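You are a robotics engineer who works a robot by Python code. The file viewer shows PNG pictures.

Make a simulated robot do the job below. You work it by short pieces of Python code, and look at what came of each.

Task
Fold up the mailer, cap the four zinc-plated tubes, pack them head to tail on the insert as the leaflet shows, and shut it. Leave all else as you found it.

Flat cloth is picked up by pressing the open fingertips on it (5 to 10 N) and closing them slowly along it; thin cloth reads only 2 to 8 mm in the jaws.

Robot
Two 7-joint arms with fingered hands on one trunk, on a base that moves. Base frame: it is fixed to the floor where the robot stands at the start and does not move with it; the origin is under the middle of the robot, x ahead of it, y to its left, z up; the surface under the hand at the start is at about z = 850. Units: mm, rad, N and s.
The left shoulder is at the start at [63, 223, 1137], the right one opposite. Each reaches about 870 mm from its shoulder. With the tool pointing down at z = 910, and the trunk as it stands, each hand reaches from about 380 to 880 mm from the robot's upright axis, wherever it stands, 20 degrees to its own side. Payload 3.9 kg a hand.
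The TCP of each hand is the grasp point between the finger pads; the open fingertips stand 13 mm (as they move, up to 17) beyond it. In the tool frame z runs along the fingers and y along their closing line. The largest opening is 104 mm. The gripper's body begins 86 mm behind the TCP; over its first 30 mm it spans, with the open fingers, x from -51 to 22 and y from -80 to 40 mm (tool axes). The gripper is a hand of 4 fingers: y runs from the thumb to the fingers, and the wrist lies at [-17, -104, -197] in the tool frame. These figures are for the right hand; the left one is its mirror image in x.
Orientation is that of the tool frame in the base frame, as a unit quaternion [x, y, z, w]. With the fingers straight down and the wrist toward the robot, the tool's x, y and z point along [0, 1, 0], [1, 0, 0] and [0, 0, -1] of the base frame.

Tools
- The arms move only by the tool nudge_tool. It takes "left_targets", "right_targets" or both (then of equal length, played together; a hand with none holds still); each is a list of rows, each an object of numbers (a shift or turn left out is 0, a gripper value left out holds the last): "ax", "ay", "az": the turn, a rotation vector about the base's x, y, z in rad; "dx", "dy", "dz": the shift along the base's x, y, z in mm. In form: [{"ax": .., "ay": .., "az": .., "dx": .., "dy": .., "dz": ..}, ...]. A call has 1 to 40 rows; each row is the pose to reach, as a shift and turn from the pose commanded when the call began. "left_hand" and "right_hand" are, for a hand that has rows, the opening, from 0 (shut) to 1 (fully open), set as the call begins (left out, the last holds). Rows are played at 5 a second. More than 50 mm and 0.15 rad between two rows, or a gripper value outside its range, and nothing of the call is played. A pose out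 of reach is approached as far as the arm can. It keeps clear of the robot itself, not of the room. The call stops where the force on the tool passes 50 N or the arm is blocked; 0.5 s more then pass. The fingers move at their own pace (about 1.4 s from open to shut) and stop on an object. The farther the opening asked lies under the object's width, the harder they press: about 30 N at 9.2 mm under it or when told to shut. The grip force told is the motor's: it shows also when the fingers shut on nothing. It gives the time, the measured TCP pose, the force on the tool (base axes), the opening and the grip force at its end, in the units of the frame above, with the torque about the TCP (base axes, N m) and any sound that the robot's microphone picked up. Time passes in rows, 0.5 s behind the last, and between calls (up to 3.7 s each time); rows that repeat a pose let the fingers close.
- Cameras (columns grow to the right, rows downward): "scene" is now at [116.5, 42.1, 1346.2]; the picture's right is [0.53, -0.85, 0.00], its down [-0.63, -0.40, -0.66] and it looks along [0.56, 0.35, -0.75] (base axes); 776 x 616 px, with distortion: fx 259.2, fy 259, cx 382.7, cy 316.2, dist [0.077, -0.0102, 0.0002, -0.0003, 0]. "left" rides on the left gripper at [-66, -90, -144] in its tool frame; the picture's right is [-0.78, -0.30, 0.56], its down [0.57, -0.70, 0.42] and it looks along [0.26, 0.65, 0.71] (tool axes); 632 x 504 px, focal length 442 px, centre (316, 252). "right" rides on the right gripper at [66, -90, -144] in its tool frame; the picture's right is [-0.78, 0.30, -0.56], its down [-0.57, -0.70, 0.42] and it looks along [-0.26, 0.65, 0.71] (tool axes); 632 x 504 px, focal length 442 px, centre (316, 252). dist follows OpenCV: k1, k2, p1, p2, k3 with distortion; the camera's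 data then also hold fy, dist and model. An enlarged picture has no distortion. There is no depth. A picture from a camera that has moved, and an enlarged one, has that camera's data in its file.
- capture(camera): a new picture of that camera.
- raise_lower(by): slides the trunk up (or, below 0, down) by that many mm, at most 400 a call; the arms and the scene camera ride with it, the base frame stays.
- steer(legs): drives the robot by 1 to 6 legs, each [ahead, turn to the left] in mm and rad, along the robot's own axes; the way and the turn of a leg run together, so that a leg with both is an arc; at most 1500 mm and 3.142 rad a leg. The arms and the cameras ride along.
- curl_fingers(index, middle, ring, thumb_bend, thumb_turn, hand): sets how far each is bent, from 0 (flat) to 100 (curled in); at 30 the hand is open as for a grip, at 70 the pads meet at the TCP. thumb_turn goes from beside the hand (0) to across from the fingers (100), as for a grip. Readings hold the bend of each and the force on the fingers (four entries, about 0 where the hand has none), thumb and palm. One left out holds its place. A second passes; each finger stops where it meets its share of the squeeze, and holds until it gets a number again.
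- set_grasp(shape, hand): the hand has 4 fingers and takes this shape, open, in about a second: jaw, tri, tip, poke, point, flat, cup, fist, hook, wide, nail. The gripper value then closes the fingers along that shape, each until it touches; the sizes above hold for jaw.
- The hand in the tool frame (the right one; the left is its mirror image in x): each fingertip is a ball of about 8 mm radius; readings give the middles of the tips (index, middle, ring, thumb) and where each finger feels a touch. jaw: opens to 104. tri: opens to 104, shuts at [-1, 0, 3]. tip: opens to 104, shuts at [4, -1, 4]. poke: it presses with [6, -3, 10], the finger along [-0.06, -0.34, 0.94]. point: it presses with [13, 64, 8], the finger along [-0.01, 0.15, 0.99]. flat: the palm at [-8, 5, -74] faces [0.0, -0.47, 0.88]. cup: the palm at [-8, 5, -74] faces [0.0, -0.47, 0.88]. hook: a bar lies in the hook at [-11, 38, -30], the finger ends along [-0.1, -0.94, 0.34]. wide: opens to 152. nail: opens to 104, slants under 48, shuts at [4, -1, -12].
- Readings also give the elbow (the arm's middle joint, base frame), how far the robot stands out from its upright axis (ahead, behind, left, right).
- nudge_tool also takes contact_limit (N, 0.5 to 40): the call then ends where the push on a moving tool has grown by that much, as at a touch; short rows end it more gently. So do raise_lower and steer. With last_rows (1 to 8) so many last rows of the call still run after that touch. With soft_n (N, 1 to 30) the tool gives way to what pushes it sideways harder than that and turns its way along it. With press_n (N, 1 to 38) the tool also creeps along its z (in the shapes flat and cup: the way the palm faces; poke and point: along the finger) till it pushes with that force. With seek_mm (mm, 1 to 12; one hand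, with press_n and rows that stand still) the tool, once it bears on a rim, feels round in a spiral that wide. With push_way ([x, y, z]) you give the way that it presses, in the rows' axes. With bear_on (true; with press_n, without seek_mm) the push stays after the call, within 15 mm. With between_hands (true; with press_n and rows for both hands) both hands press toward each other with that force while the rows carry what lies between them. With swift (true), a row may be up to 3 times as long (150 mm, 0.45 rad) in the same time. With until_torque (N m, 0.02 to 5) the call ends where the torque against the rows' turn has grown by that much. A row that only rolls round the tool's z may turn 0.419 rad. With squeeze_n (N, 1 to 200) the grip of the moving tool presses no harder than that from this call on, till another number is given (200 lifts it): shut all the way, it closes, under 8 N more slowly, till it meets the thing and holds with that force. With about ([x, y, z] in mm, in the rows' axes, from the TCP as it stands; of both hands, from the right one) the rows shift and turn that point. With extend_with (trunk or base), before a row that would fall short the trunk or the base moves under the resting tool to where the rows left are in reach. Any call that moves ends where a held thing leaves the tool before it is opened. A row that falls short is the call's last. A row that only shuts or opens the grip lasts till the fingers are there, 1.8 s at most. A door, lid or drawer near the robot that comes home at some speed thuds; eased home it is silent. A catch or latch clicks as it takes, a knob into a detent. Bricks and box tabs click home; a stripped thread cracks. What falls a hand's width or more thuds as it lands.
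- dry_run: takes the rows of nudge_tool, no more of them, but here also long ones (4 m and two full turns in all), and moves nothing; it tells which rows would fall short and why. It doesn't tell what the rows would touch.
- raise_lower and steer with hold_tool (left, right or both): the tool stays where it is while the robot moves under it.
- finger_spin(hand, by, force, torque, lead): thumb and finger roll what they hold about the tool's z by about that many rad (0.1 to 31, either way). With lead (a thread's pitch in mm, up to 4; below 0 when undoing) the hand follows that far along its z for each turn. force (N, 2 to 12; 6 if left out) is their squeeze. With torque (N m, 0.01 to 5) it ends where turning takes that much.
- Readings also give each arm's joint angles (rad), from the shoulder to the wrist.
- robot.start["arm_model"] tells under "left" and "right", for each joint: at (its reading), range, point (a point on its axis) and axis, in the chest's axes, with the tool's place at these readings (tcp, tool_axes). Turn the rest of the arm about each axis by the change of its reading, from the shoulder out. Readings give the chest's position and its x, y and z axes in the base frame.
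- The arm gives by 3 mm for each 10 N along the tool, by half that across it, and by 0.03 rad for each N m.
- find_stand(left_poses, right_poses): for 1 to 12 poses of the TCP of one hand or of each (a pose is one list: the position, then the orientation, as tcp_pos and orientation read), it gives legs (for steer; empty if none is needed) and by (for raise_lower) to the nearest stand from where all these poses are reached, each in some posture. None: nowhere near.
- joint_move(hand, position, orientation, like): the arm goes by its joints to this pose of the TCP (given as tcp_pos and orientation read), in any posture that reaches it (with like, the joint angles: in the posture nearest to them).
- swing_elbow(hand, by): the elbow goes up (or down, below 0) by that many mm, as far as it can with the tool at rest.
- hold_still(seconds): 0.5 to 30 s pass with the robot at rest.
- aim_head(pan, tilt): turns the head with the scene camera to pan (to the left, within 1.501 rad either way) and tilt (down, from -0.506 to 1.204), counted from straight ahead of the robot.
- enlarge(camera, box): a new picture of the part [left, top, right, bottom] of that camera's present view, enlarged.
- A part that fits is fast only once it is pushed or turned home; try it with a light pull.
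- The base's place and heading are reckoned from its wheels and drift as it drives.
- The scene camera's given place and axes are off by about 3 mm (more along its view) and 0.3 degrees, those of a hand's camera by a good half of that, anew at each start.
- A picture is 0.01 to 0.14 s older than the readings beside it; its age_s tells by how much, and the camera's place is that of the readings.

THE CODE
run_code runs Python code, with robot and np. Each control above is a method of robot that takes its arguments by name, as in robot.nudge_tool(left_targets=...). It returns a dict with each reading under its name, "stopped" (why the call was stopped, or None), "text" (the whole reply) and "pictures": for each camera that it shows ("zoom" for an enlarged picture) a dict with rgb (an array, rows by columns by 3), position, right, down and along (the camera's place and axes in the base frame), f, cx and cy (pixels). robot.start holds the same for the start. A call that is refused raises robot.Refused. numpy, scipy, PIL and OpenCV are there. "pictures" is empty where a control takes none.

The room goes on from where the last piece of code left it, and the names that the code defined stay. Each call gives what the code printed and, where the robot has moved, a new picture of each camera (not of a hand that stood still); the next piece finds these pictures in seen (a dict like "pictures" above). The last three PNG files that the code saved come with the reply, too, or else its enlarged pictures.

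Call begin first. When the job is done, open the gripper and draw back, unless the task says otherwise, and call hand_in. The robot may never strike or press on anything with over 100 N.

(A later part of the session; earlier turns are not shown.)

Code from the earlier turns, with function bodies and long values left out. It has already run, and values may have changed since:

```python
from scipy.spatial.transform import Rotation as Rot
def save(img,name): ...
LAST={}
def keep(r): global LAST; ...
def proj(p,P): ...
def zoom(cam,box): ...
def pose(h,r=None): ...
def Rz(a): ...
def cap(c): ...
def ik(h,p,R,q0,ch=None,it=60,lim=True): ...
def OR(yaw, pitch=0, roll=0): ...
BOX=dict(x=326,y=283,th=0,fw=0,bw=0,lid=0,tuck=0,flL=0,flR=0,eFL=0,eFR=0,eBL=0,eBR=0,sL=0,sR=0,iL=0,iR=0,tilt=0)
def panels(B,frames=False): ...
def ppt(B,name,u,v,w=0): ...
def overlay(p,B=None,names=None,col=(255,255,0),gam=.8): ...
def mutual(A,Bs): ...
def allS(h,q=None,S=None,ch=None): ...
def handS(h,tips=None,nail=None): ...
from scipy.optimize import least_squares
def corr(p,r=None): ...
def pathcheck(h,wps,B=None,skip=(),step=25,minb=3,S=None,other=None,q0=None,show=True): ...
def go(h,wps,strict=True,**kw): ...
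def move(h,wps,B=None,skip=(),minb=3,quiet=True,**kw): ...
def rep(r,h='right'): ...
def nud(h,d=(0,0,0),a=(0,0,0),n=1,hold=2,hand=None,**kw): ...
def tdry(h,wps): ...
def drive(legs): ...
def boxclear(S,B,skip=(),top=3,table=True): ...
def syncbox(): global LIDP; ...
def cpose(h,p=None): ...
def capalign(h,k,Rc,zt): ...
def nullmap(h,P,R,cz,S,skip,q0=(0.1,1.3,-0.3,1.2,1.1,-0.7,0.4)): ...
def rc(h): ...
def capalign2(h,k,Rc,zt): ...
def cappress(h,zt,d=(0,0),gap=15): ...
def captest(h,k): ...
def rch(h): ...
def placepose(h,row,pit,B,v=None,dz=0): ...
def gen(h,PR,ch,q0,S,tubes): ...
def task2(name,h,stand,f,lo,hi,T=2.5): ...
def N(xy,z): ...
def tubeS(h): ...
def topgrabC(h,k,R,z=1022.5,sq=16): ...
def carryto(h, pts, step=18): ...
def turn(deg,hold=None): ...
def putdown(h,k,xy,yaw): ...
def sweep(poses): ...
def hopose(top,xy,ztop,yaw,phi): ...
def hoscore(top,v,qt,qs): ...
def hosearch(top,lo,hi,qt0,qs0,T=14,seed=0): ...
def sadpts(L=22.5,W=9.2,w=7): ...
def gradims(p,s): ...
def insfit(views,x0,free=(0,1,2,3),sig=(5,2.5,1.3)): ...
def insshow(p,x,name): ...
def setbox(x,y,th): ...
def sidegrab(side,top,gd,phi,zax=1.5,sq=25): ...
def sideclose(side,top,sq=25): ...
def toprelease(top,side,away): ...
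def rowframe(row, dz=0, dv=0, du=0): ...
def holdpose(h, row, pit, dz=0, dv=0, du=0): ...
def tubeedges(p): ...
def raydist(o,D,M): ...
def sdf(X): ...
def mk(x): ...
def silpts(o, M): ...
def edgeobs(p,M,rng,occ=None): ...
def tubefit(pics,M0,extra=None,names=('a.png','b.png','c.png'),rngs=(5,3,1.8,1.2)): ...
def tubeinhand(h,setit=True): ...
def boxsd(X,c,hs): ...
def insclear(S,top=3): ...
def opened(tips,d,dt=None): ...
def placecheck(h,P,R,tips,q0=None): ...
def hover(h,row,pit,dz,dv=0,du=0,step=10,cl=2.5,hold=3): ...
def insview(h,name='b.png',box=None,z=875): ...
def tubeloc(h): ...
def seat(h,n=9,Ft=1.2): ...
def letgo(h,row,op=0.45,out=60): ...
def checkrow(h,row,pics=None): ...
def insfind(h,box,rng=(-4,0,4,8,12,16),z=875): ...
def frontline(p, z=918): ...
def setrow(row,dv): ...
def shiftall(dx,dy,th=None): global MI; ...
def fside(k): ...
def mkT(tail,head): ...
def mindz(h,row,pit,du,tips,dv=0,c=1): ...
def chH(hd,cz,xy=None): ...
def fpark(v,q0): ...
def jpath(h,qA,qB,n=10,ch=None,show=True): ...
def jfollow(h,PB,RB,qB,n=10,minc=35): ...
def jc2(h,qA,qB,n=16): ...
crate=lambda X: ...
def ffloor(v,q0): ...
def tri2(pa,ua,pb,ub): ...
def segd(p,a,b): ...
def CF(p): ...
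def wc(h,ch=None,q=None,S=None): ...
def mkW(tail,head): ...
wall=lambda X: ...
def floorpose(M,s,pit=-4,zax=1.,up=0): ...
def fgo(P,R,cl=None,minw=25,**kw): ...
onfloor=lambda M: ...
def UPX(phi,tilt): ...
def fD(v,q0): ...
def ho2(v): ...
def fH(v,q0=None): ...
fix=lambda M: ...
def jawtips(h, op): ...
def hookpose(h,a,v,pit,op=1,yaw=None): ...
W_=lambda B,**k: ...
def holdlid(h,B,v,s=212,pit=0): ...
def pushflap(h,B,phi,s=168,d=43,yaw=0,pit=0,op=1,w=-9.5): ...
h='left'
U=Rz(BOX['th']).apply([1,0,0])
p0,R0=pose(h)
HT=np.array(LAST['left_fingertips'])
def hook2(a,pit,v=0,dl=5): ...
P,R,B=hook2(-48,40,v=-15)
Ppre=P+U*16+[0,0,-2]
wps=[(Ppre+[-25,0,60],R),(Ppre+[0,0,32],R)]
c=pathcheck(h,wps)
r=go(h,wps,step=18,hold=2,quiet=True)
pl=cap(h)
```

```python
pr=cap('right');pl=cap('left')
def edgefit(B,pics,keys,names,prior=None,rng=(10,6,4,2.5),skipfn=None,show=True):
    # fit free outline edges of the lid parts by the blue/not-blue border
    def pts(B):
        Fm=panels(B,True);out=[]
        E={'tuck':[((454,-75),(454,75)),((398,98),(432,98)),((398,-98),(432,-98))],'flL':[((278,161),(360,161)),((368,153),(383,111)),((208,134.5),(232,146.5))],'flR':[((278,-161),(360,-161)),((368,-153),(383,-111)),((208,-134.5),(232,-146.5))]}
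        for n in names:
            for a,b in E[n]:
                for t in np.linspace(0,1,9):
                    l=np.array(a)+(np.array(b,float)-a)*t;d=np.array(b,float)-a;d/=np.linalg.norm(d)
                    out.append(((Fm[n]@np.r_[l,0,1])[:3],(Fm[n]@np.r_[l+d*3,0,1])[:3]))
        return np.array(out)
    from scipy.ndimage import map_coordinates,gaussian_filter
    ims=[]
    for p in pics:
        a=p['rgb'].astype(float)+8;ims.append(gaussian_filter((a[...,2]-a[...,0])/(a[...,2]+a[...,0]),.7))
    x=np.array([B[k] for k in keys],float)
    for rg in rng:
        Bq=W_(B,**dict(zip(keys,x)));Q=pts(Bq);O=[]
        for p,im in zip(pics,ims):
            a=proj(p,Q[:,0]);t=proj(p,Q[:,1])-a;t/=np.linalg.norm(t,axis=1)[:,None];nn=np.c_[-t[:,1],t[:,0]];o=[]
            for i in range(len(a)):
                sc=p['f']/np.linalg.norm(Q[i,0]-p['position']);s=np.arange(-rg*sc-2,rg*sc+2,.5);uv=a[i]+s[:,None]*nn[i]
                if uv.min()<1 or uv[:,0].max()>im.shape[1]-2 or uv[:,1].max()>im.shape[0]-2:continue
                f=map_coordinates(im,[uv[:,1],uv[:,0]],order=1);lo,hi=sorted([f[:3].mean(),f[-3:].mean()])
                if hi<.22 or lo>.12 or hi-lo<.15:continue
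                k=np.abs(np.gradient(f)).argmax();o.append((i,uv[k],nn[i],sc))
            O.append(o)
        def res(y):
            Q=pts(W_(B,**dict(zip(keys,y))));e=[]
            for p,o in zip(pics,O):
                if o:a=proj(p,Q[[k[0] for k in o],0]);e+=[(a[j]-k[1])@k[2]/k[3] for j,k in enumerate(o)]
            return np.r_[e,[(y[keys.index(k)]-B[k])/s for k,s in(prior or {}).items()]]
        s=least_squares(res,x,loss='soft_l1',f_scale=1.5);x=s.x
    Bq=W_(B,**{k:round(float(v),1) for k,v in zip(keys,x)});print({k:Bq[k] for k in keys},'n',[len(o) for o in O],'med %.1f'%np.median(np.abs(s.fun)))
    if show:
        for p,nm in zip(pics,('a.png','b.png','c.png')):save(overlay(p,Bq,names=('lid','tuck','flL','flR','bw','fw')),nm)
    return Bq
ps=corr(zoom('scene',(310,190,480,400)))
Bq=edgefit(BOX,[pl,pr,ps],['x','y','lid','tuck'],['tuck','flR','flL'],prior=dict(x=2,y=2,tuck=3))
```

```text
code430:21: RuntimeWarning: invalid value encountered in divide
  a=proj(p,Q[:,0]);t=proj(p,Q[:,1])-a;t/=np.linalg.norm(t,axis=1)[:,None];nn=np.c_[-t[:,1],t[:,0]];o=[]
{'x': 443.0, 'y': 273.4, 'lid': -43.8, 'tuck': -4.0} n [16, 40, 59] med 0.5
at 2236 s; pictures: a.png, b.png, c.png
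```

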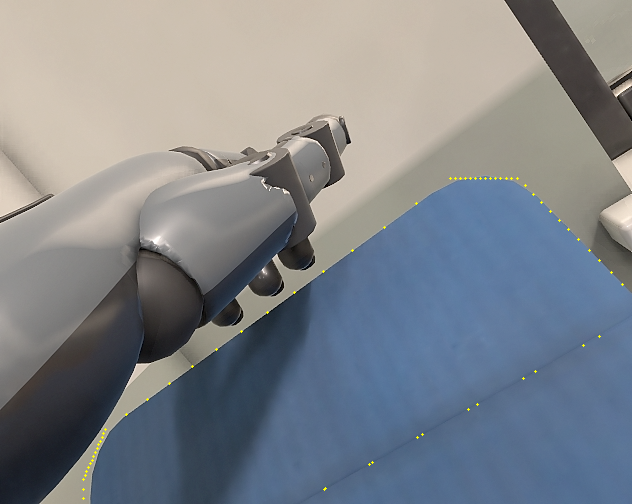

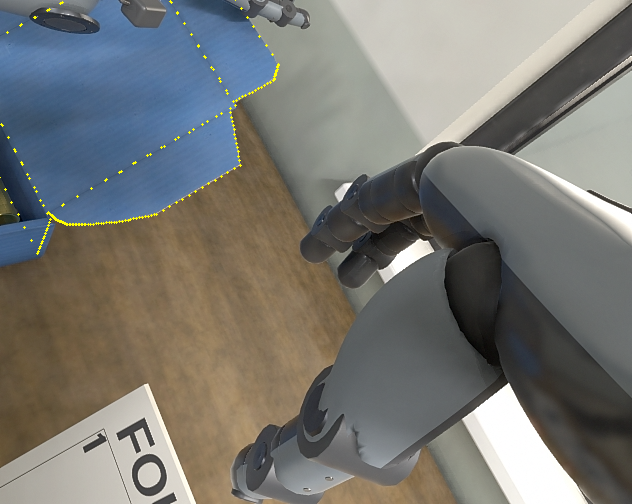

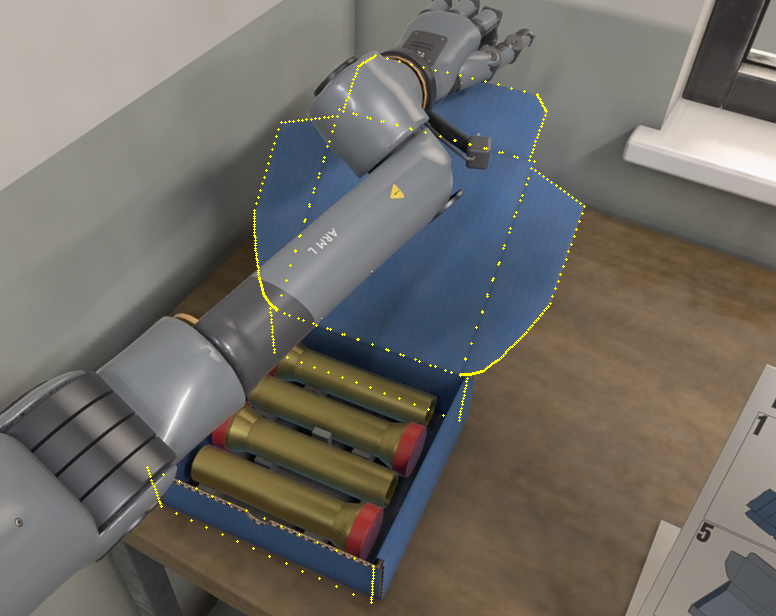

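```python
dx_,dy_=Bq['x']-BOX['x'],Bq['y']-BOX['y'];shiftall(dx_,dy_);BOX.update(lid=-43.8,tuck=-4);syncbox()
P,R,B=hook2(-43.8,38,v=-15);Ppre=P+U*15+[0,0,-2];p0,_=pose(h);print(p0,Ppre)
r=go(h,[(Ppre+[0,0,14],R),(Ppre,R),(P+U*2+[0,0,-2],R)],step=5,hold=1,quiet=True,contact_limit=2);rep(r,h);assert not r['stopped']
wps=[hook2(a,np.interp(a,[-44,0],[38,33]),v=-15,dl=np.interp(a,[-44,0],[5,11]))[:2] for a in(-41,-35,-29,-22)]
r=go(h,wps,step=7,hold=3,quiet=True,contact_limit=4);rep(r,h);print(r.get('left_touch'),r.get('left_mean force'))
```

```text
[ 768.3  308.1 1087.2] [ 748.55552706  308.42505886 1064.38790536]
None [736.8, 305.6, 1064.3] F [0.3, -0.1, 0.4] op 40.1 0.1 [0.0, 0.0, 0.3, 0.0, 0.1, 0.0] []
None [650.3, 295.6, 1125.3] F [-0.4, 0.1, -0.4] op 40.1 0.0 [0.1, 0.1, 0.5, 0.0, 0.0, 0.0] []
[None, None, [32.7, 27.7, -21.1], None] [-0.04, 0.17, -0.34]
at 2244 s; pictures: scene, left
```

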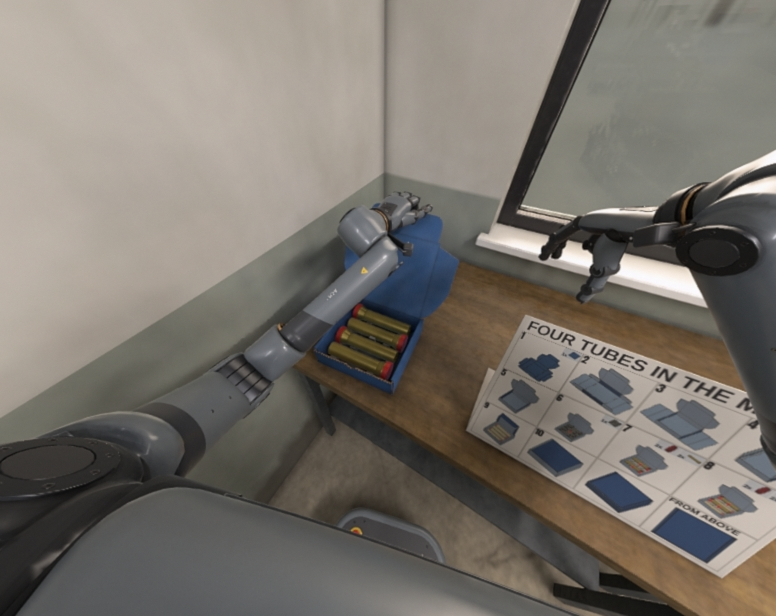

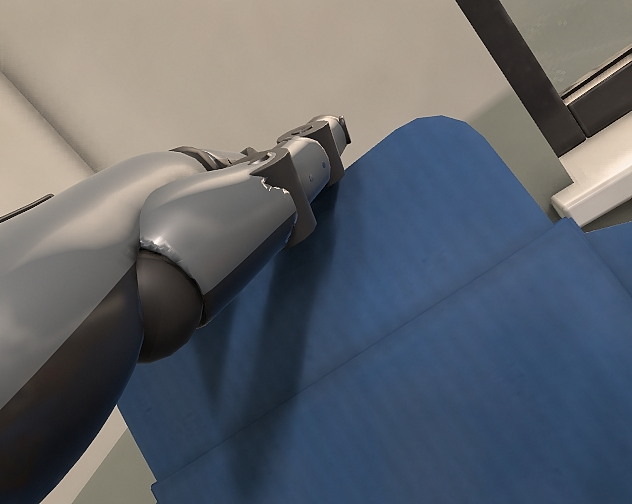

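```python
wps=[hook2(a,np.interp(a,[-22,0],[35,28]),v=-15,dl=np.interp(a,[-22,0],[8,12]))[:2] for a in(-15,-8,-2)]
r=go(h,wps,step=7,hold=3,quiet=True,contact_limit=4);rep(r,h);print(r.get('left_touch'),r.get('left_mean force'));assert not r['stopped']
BOX.update(lid=-2,tuck=3);syncbox()
r=keep(robot.raise_lower(by=140,hold_tool='both'));print(r['stopped'],r['chest position']);rc(h);rc('right')
q=LAST['left_joint angles']
for a,pit in((10,22),(20,16),(31,10),(42,5)):
    P,R,B=hook2(a,pit,v=-15,dl=14);q,e,_=ik(h,P,R,q);print(a,P.round(),q.round(2),round(e),boxclear(allS(h,q),B,[('index','tuck'),('ring','tuck')],3))
```

```text
None [557.7, 283.9, 1149.1] F [0.3, -0.3, -0.4] op 40.1 0.0 [0.0, 0.1, 0.4, 0.0, 0.0, 0.1] []
[None, None, [32.6, 25.9, -19.6], None] [0.78, 0.23, 0.05]
None [-15.5, -45.2, 1421.3]
   clear left (163, 'elbow-wall') [(-3, 'thumbD-tuck'), (37, 'ringT-lid'), (82, 'ringT-flL')] elb [  44.  321. 1173.] q [ 0.26  0.44 -0.5   1.87 -0.06 -0.84  0.64]
   clear right (146, 'palm-leaf') [(73, 'thumbT-LEAF'), (167, 'indexT-flR'), (202, 'indexT-tuck')] elb [ 275. -391. 1228.] q [ 0.23  0.8  -0.26  2.28  0.68 -1.38  0.41]
10 [ 495.  275. 1150.] [ 0.15  0.53 -0.49  2.1   0.02 -1.03  0.61] 0 [(1, 'thumbD-tuck'), (34, 'middleT-lid'), (82, 'ringT-flL')]
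20 [ 448.  269. 1143.] [ 0.08  0.58 -0.49  2.23  0.08 -1.16  0.6 ] 0 [(3, 'middleT-tuck'), (32, 'middleT-lid'), (82, 'ringT-flL')]
31 [ 400.  263. 1127.] [-0.02  0.62 -0.49  2.34  0.12 -1.25  0.59] 0 [(1, 'middleT-tuck'), (31, 'middleT-lid'), (82, 'ringT-flL')]
42 [ 357.  257. 1102.] [-0.13  0.65 -0.49  2.4   0.12 -1.28  0.59] 0 [(-1, 'middleT-tuck'), (31, 'middleT-lid'), (78, 'thumbT-flR')]
at 2252 s; pictures: scene, left
```

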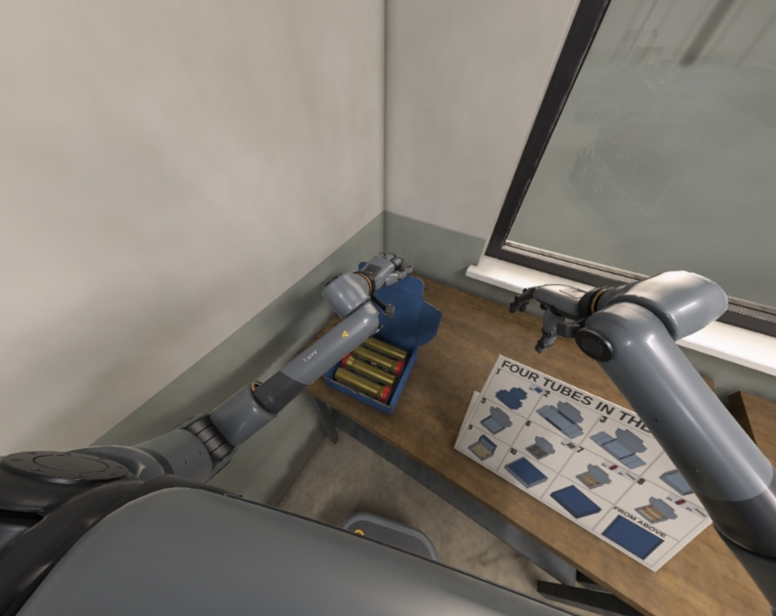

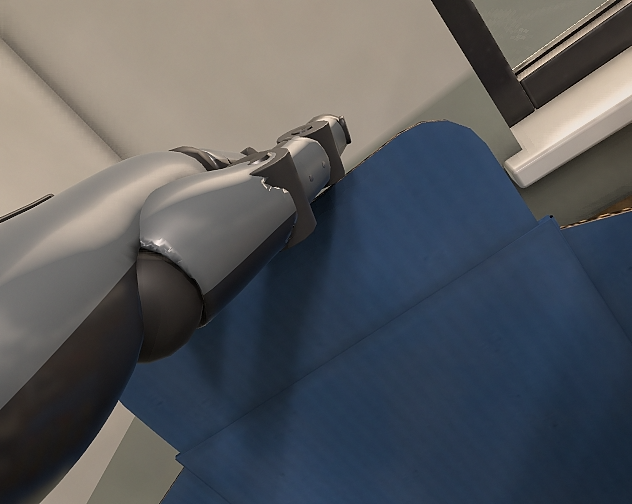

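```python
wps=[hook2(a,pit,v=-15,dl=14)[:2] for a,pit in((5,25),(12,21),(20,16),(27,12),(34,8),(41,5))]
r=go(h,wps,step=9,hold=3,quiet=True,contact_limit=4);rep(r,h);print(r.get('left_touch'),r.get('left_mean force'));assert not r['stopped']
pr=cap('right');Bx=edgefit(W_(BOX,lid=40,tuck=6),[pr,corr(zoom('scene',(300,230,470,430)))],['lid','tuck'],['tuck','flR'],prior=dict(tuck=3),show=False)
wps=[hook2(a,pit,v=-15,dl=14)[:2] for a,pit in((32,10),(22,15),(12,21),(2,26),(-8,31))]
r=go(h,wps,step=10,hold=3,quiet=True,contact_limit=3);rep(r,h);print(r.get('left_touch'),r.get('left_mean force'))
pr=cap('right');pl=cap(h);Bq=edgefit(W_(BOX,lid=-2,tuck=0),[pl,pr,corr(zoom('scene',(310,230,470,420)))],['lid','tuck'],['tuck','flR','flL'],prior=dict(tuck=3),rng=(20,10,6,4,2.5))
```

```text
None [361.3, 258.8, 1104.5] F [-0.1, 0.2, 0.1] op 40.1 0.0 [0.0, 0.0, 0.4, 0.0, 0.0, 0.0] []
[None, None, [35.6, 26.9, -7.0], None] [0.35, -0.02, -0.3]
{'lid': 42.4, 'tuck': -0.8} n [0, 35] med 1.0
None [580.5, 286.0, 1144.5] F [0.3, -0.4, -0.8] op 40.1 0.0 [0.0, 0.1, 0.1, 0.0, 0.1, 0.0] []
None [0.16, 0.02, 0.16]
{'lid': 33.7, 'tuck': -10.4} n [0, 1, 4] med 1.8
at 2271 s; pictures: scene, left, a.png, b.png, c.png
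```

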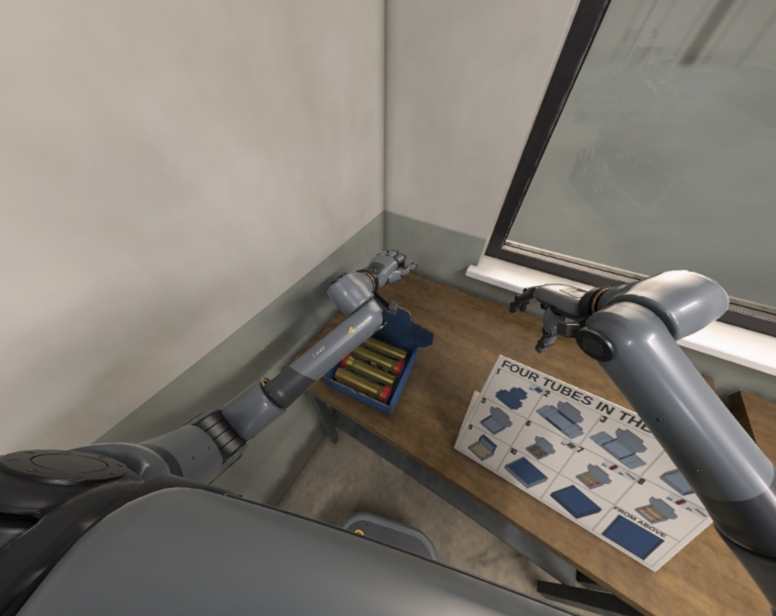

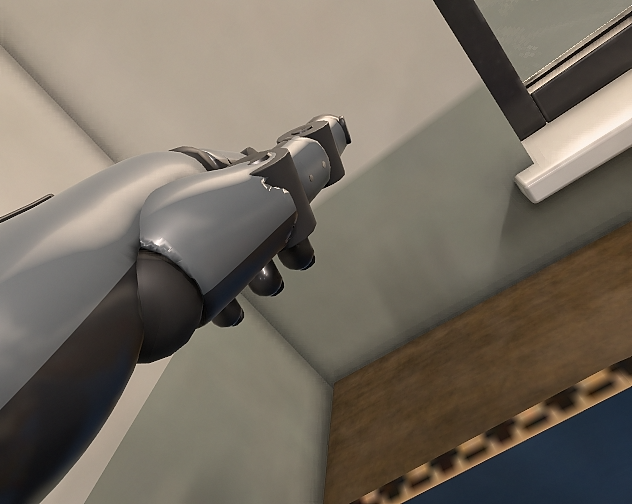

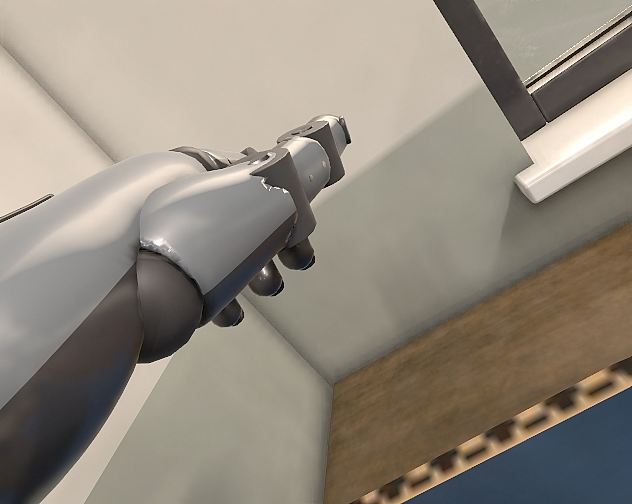

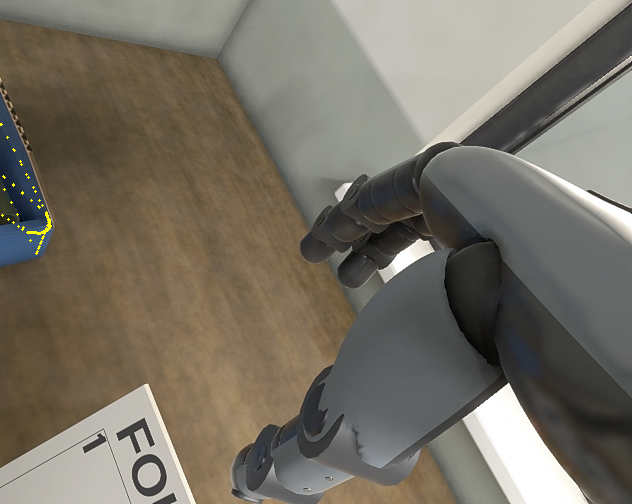

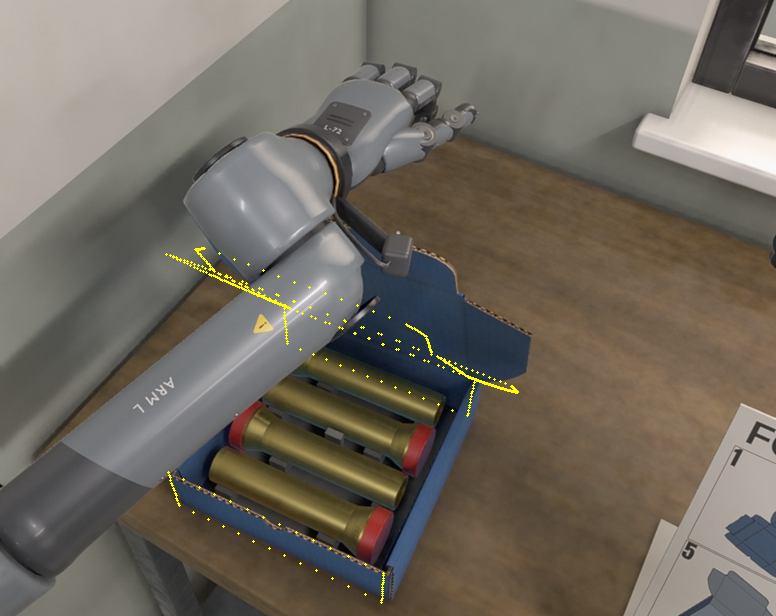

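```python
Bq=edgefit(W_(BOX,lid=19,tuck=0),[corr(zoom('scene',(310,230,470,420)))],['lid'],['tuck','flR'],rng=(20,10,6,4,2.5),show=False)
BOX.update(lid=Bq['lid'],tuck=0);syncbox();rc(h)
p0,R0=pose(h);r=go(h,[(p0+[0,0,70],R0),(np.array([490,330,1290.]),OR(7.5,5))],step=18,hold=2,quiet=True);rep(r,h);rc(h)
r=keep(robot.set_grasp(shape='jaw',hand='left'));keep(robot.set_grasp(shape='jaw',hand='right'))
r=move('right',[(np.array([510,10,1250.]),OR(70,8))],step=25,hold=2,minb=40);rc('right')
pr=cap('right');pl=cap(h);Bq=edgefit(BOX,[pl,pr,corr(zoom('scene',(290,230,470,420)))],['x','y','lid','tuck'],['tuck','flR','flL'],prior=dict(tuck=3,x=2,y=2),rng=(14,10,6,4,2.5))
```

```text
{'lid': 20.5} n [37] med 0.6
   clear left (171, 'elbow-wall') [(19, 'flange-tuck'), (76, 'thumb1-lid'), (100, 'cam-flR')] elb [  55.  314. 1169.] q [ 0.29  0.4  -0.49  1.78 -0.09 -0.76  0.63]
None [488.9, 329.0, 1289.9] F [0.7, -0.2, 0.1] op 40.1 0.1 [0.1, 0.1, 0.0, 0.1, 0.0, 0.1] []
   clear left (99, 'elbow-wall') [(99, 'elbow-WALL'), (133, 'middleT-tuck'), (179, 'middleT-lid')] elb [ 109.  388. 1246.] q [ 0.58  0.64 -0.24  2.08  0.61 -1.66  0.48]
right box (83, 'thumbT-LEAF') other (227, 'index1/cam') room (153, 'palm-leaf') marg (0.21, 4) e0
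   clear right (184, 'elbow-leaf') [(122, 'thumbT-LEAF'), (137, 'indexT-tuck'), (158, 'indexT-flR')] elb [ 316. -368. 1248.] q [ 0.42  0.79 -0.26  2.28  1.09 -1.39  0.06]
{'x': 440.8, 'y': 272.5, 'lid': 19.9, 'tuck': -0.5} n [4, 49, 72] med 0.9
at 2281 s; pictures: scene, right, left, a.png, b.png, c.png
```

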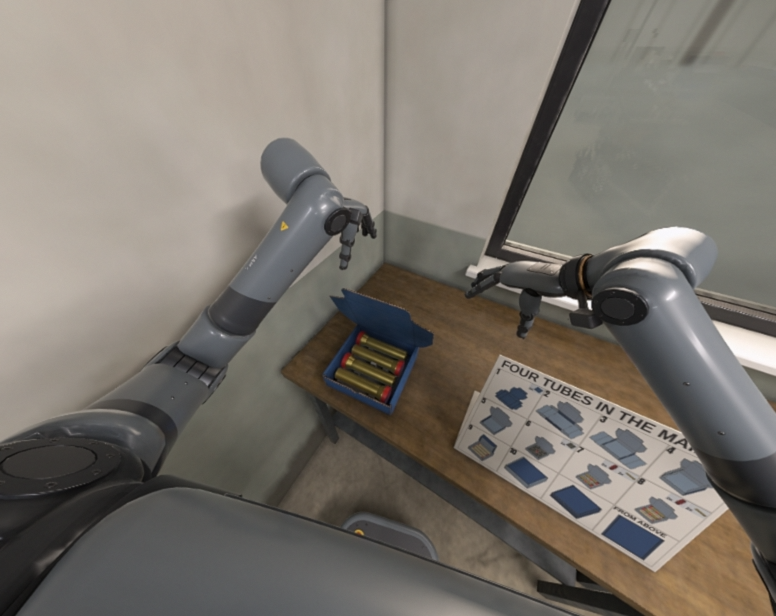

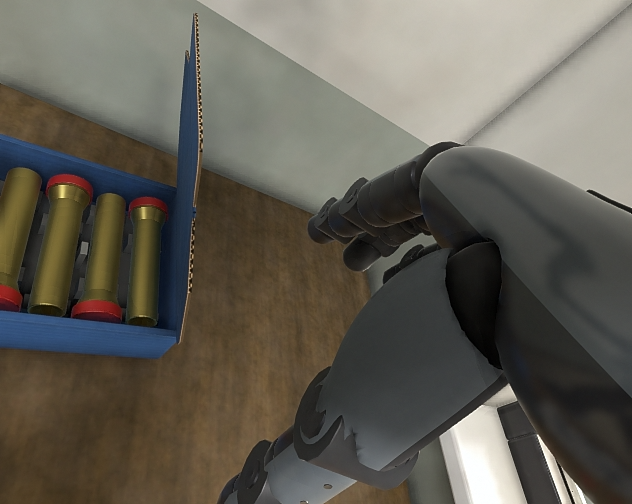

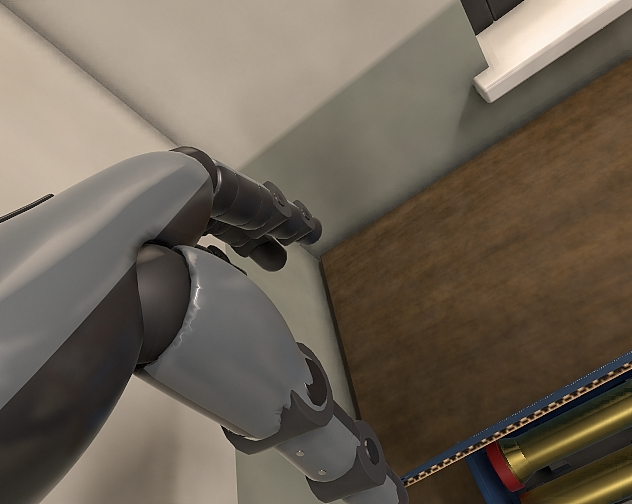

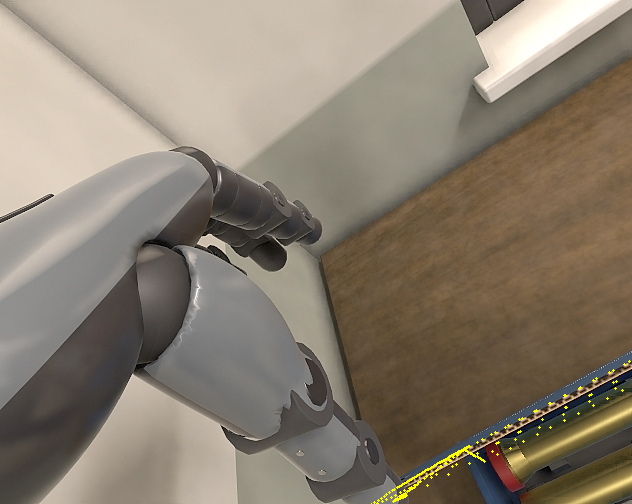

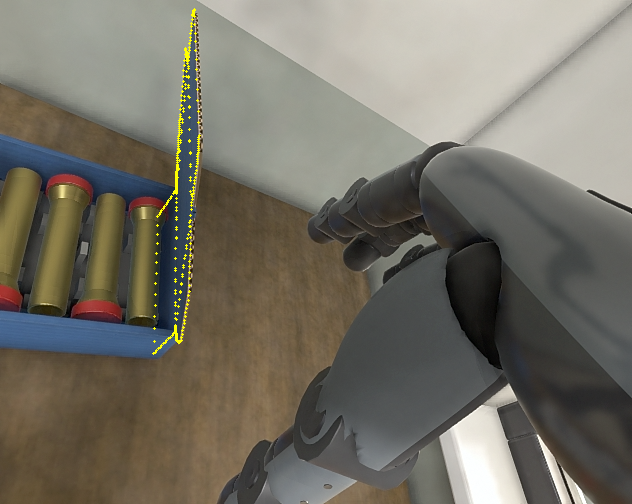

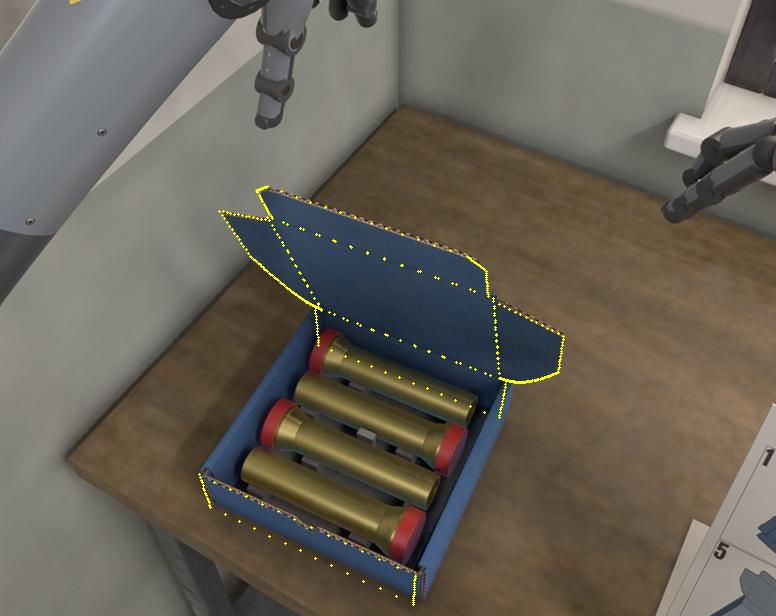

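```python
shiftall(443-BOX['x'],272.5-BOX['y']);BOX.update(lid=19.9,tuck=0);syncbox()
def holdlid(h,B,v,s=213,pit=0):
    R=OR(B['th'],pit+(B['lid']+B['bw']-90));return ppt(B,'lid',177.5+s,v)-R.apply([0,-.4,0]),R
def pushflap(h,B,phi,s=168,d=43,yaw=0,pit=0,op=1,w=-9.5):
    n='flL' if h=='left' else 'flR';sg=1 if h=='left' else -1;Bq=W_(B,**{n:phi});R=OR(B['th']+yaw,pit+(B['lid']+B['bw']-90))
    return ppt(Bq,n,177.5+s,sg*(102.5+d),w)-R.apply(jawtips(h,op)[0]),R,Bq
P,R=holdlid(h,BOX,50);z=R.apply([0,0,1]);S=handS(h,jawtips(h,.4))
c=pathcheck(h,[(P-z*100,R),(P-z*4,R)],S=S);print(c['q'].round(2))
r=go(h,[(P-z*100,R)],step=18,hold=3,quiet=True,hand=0.4);rep(r,h);rc(h)
pl=cap(h);save(overlay(pl,names=('lid','tuck','flL','flR')),'a.png')
```

```text
left box (11, 'palm-tuck') other (208, 'cam/indexT') room (101, 'elbow-wall') marg (0.21, 4) e0
[ 0.08  0.55 -0.36  2.07  0.18 -0.99  0.46]
None [446.6, 324.1, 1214.9] F [0.5, -0.6, -0.6] op 41.5 0.0 [0.0, 0.0, 0.1, 0.1, 0.0, 0.0] []
   clear left (124, 'elbow-wall') [(34, 'indexT-tuck'), (89, 'indexT-lid'), (101, 'ringT-flL')] elb [ -15.  357. 1190.] q [ 0.12  0.62 -0.25  2.31  0.3  -1.24  0.47]
at 2286 s; pictures: scene, left, a.png
```

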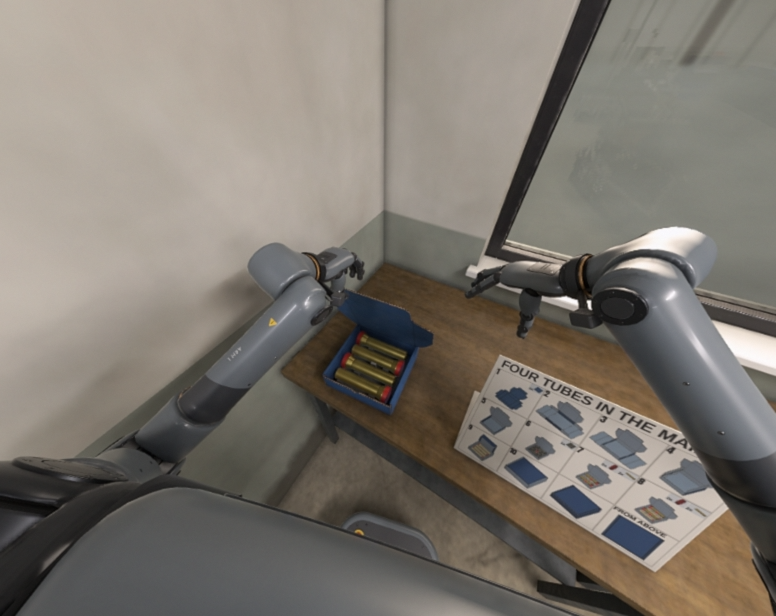

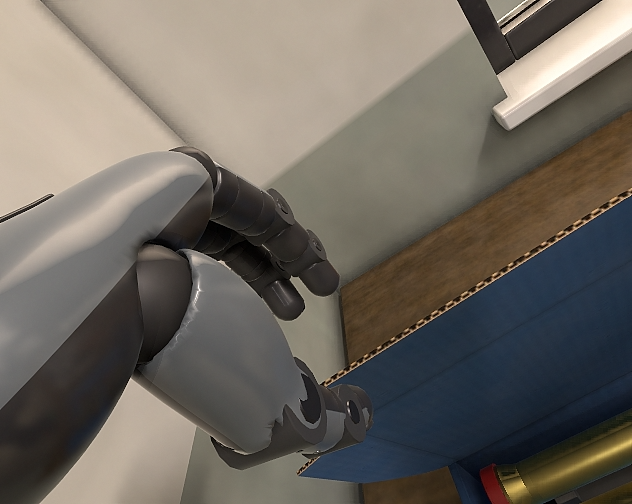

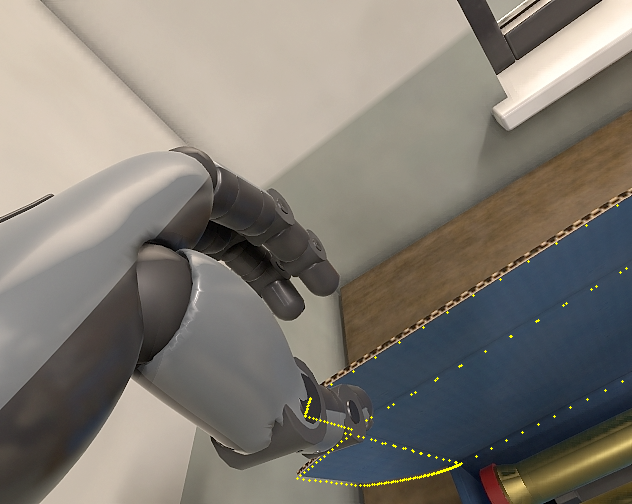

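```python
r=go(h,[(P+U*1.5,R)],step=8,hold=2,quiet=True,contact_limit=2.5);rep(r,h);assert not r['stopped']
r=nud(h,hand=0.0,squeeze_n=16,hold=8);print(r.get('left_touch'),r['left_fingertips'],r['left_mean force'])
```

```text
None [480.1, 328.1, 1119.7] F [-1.3, -0.3, 0.4] op 41.9 0.0 [0.0, 0.0, 0.0, 0.0, 0.0, 0.1] []
None [480.5, 328.0, 1119.5] F [1.0, -2.2, 0.1] op 0.1 15.5 [8.6, 3.0, 2.3, 0.1, 14.0, 0.0] []
[[-7.3, -1.0, 4.3], [11.8, -0.9, 3.0], [30.5, -1.4, -0.4], [-0.3, -3.5, 1.6]] [[-6.2, 4.0, 3.9], [10.5, 4.2, 2.6], [30.4, 5.1, 0.1], [0.4, -10.7, 1.3]] [0.35, -0.07, -0.14]
at 2298 s; pictures: scene, left
```

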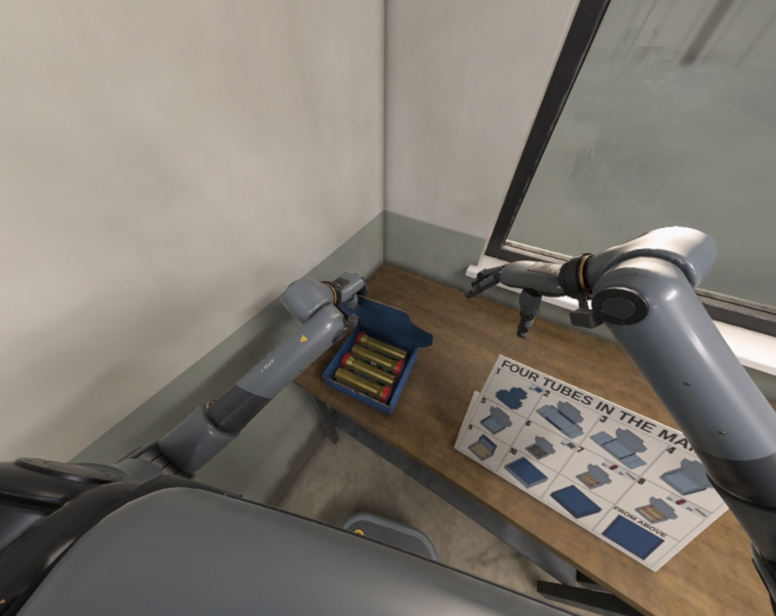

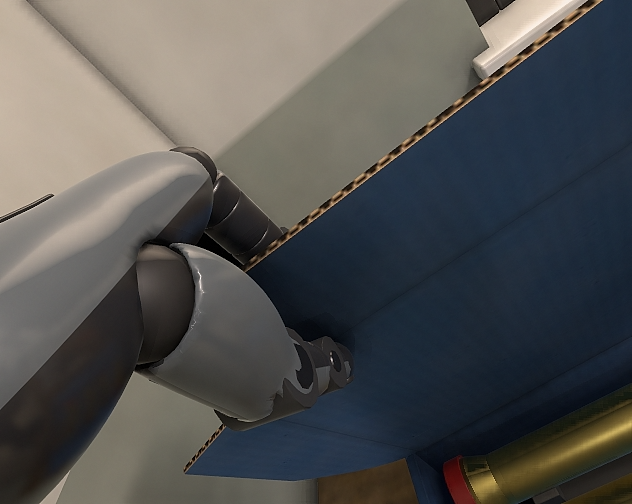

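```python
def swinglid(h,a,step=5,cl=5):
    p0,R0=cpose(h);F0=panels(BOX,True)['lid'];wps=[]
    for t in np.linspace(BOX['lid'],a,max(2,int(abs(a-BOX['lid'])/5)+2))[1:]:
        D=panels(W_(BOX,lid=t),True)['lid']@np.linalg.inv(F0);wps.append(((D@np.r_[p0,1])[:3],Rot.from_matrix(D[:3,:3])*R0))
    r=go(h,wps,step=step,hold=3,quiet=True,contact_limit=cl);rep(r,h);print(r.get(h+'_mean force'),r.get(h+'_touch'))
    if not r['stopped']:BOX['lid']=a;syncbox()
    return r
r=swinglid(h,2);assert not r['stopped']
hp='right';P,R,_=pushflap(hp,BOX,0,yaw=15,w=-20)
r=move(hp,[(np.array([520,80,1220.]),OR(40,3)),(P+[0,0,75],R)],step=22,hold=2,minb=15);rc(hp)
pr=cap('right');pl=cap('left');Bq=edgefit(BOX,[pr,corr(zoom('scene',(300,230,480,420))),pl],['x','y','th','lid'],['tuck','flR'],prior=dict(x=2,y=3,th=1),rng=(10,6,4,2.5))
```

```text
None [545.1, 336.7, 1130.9] F [-0.1, 0.1, 3.2] op 0.1 16.3 [9.0, 3.5, 3.3, 0.1, 16.0, 0.0] []
[-0.5, -0.18, 2.42] [[-7.6, -1.6, 4.0], [11.3, -1.2, 3.9], [30.1, -0.2, 0.0], [-0.1, -3.7, 2.3]]
right box (42, 'indexD-tuck') other (77, 'cam/fore') room (145, 'elbow-leaf') marg (0.23, 4) e0
   clear right (146, 'elbow-leaf') [(42, 'indexD-tuck'), (43, 'indexT-flR'), (47, 'indexT-lid')] elb [ 342. -248. 1223.] q [ 0.65  0.46 -0.78  1.93  0.26 -1.58  0.97]
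{'x': 439.9, 'y': 272.7, 'th': 7.3, 'lid': 3.0} n [39, 31, 5] med 0.4
at 2311 s; pictures: scene, right, left, a.png, b.png, c.png
```

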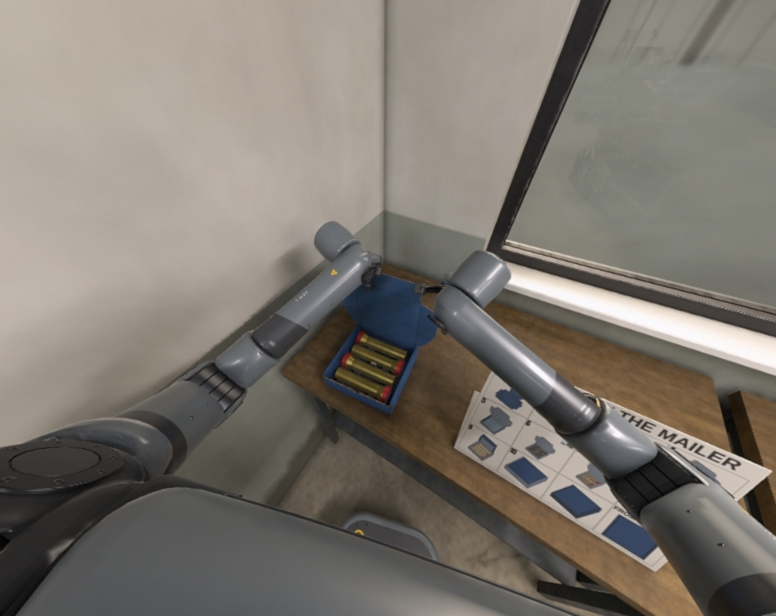

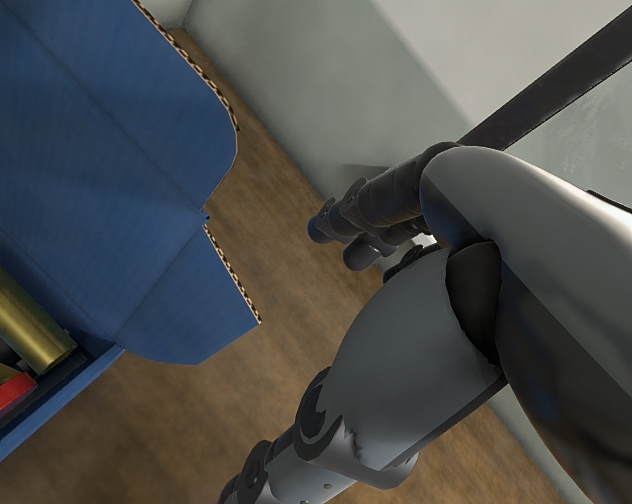

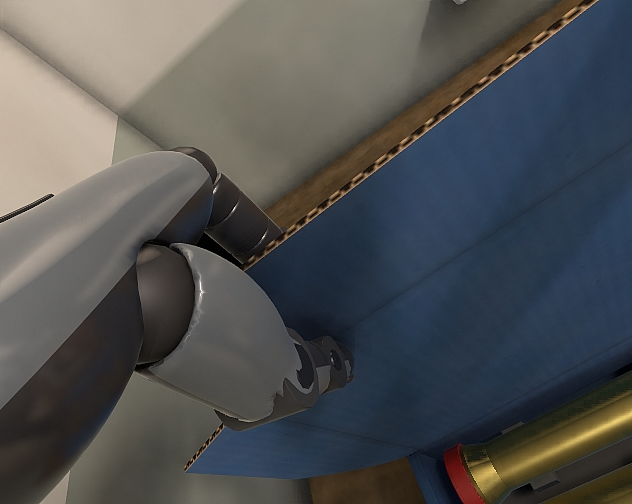

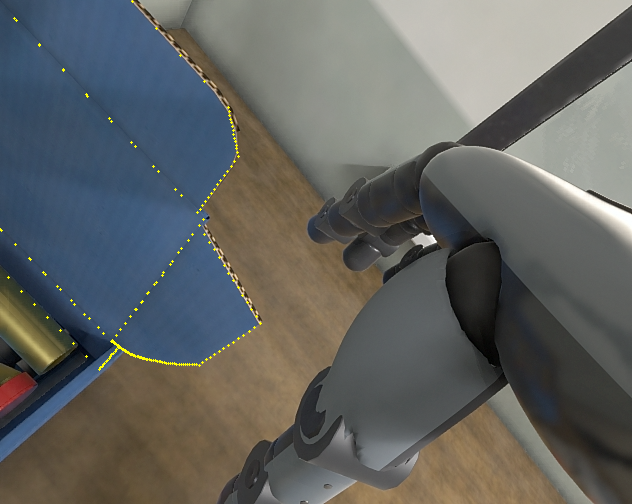

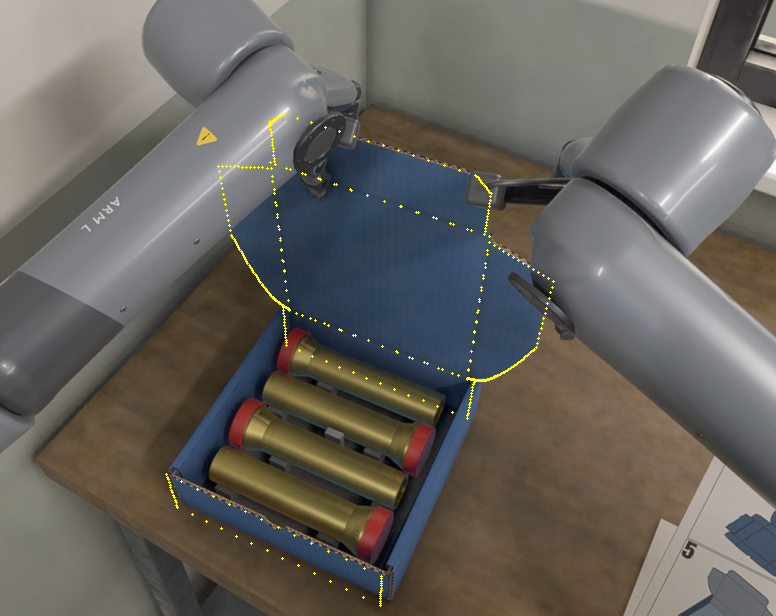

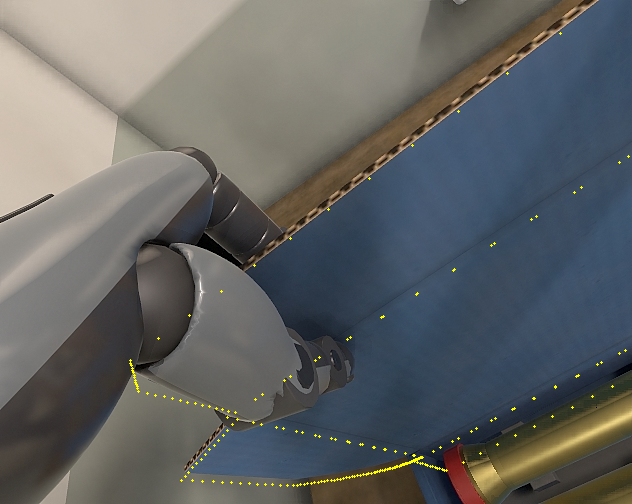

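```python
setbox(442.5,272.7,7.3);BOX['lid']=2.5;syncbox()
P,R,_=pushflap(hp,BOX,0,yaw=15,w=-20)
c=pathcheck(hp,[(P,R)]);assert c['box'][0]>4
r=go(hp,[(P,R)],step=10,quiet=True,contact_limit=2.5);assert not r['stopped']
def sweepflap(hp,phis,yaw,d=43,cl=12,hold=3):
    wps=[pushflap(hp,BOX,f,yaw=yaw,d=d)[:2] for f in phis]
    r=go(hp,wps,step=5,hold=hold,quiet=True,contact_limit=cl);rep(r,hp);ho='left' if hp=='right' else 'right'
    print('F pusher',Rz(-BOX['th']).apply(r.get(hp+'_mean force',r[hp+'_ft_force'])).round(1),'holder',Rz(-BOX['th']).apply(r[ho+'_ft_force']).round(1),r.get(hp+'_touch'),r.get(ho+'_touch'));return r
r=sweepflap(hp,[0,10,20,30,40,50],15)
if not r['stopped']:r=sweepflap(hp,[60,70,80,90],15)
print(mutual(allS('left'),allS('right')))
p=corr(zoom('scene',(320,250,480,400)));save(overlay(p,W_(BOX,flR=90),names=('lid','flR')),'a.png')
```

```text
right box (5, 'index2-flR') other (78, 'cam/fore') room (102, 'palm-leaf') marg (0.46, 6) e0
None [488.7, 111.8, 1088.2] F [3.9, -1.2, -0.5] op 94.1 0.1 [3.3, 0.1, 0.1, 0.0, 0.1, 0.0] []
F pusher [ 3.5 -1.8  0.2] holder [-3.2 -0.2  2.5] [[18.0, 49.6, -17.5], None, None, None] [[-6.3, -1.6, 4.1], [11.5, -0.9, 3.8], [30.4, -1.8, 0.3], [0.5, -3.6, 2.0]]
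None [470.7, 135.6, 1086.8] F [1.3, -1.4, 0.3] op 93.7 0.0 [2.4, 0.0, 0.0, 0.0, 0.1, 0.0] []
F pusher [ 1.3 -2.5  0.6] holder [-1.1  0.6  3.3] [[18.8, 48.7, -12.2], None, None, None] [[-7.0, -1.4, 3.9], [10.8, -1.3, 4.3], [29.9, -1.2, 0.5], [-0.7, -4.3, 1.0]]
(81, 'fore/cam')
at 2324 s; pictures: scene, right, a.png
```

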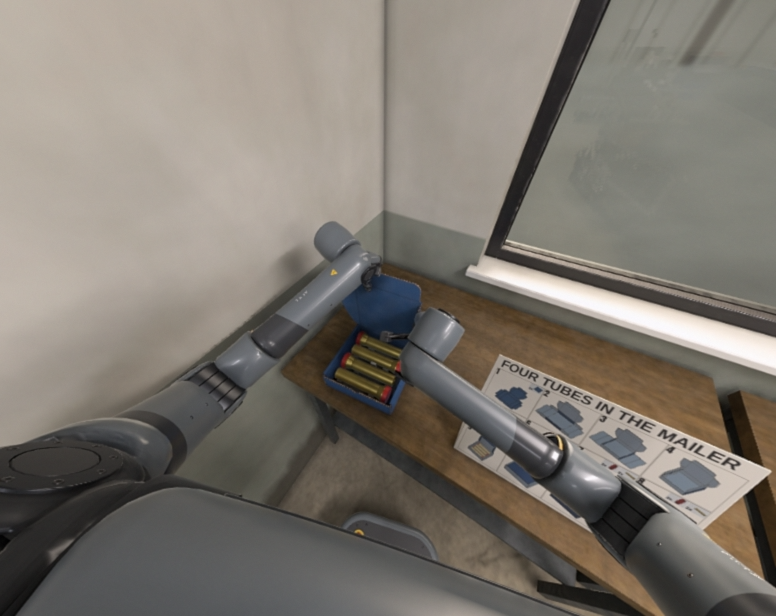

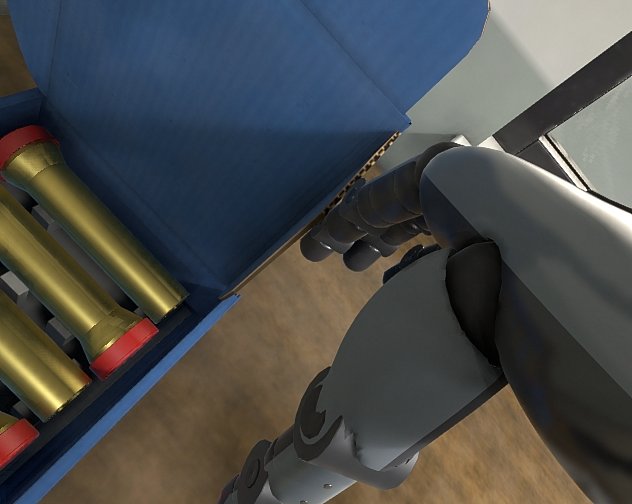

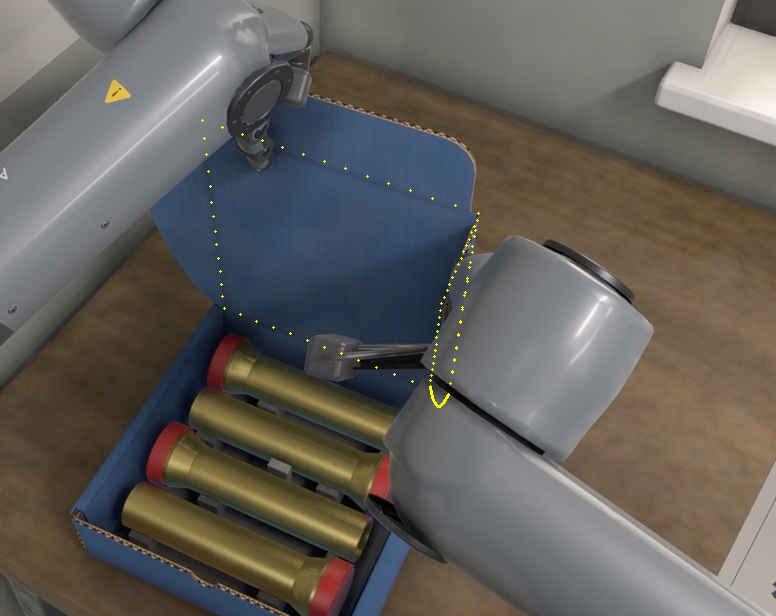

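```python
def flapangle(p,n,uv,corner=(365,161)):
    sg=1 if n=='flL' else -1;best=min((np.linalg.norm(proj(p,ppt(W_(BOX,**{n:f}),n,corner[0],sg*corner[1])[None])[0]-uv),f) for f in np.arange(0,150,.5));return best
r=sweepflap(hp,[97,105,112],15,hold=5)
pr=cap('right');save(overlay(pr,W_(BOX,flR=112),names=('lid','flR')),'a.png')
r=sweepflap(hp,[100,85,70,55,45],15)
pr=cap('right');save(overlay(pr,W_(BOX,flR=80),names=('lid','flR')),'b.png')
```

```text
None [465.6, 153.8, 1086.7] F [-1.4, -1.8, -0.2] op 93.1 0.1 [2.0, 0.0, 0.0, 0.0, 0.0, 0.1] []
F pusher [-0.7 -2.1 -0.4] holder [0.5 0.2 1.7] [[18.4, 52.6, -10.4], None, None, None] [[-7.1, -1.4, 4.5], [10.9, -0.6, 3.4], [30.1, -1.3, 0.2], [-0.5, -4.1, 2.3]]
None [493.3, 110.5, 1088.0] F [-0.2, 0.2, 0.5] op 96.6 0.2 [0.1, 0.0, 0.0, 0.1, 0.1, 0.1] []
F pusher [0.1 0.2 0.1] holder [-0.2  0.1  2.9] None [[-6.5, -0.7, 4.1], [11.1, -1.0, 4.5], [30.3, -1.3, 0.5], [0.0, -3.9, 2.2]]
at 2335 s; pictures: scene, right, a.png, b.png
```

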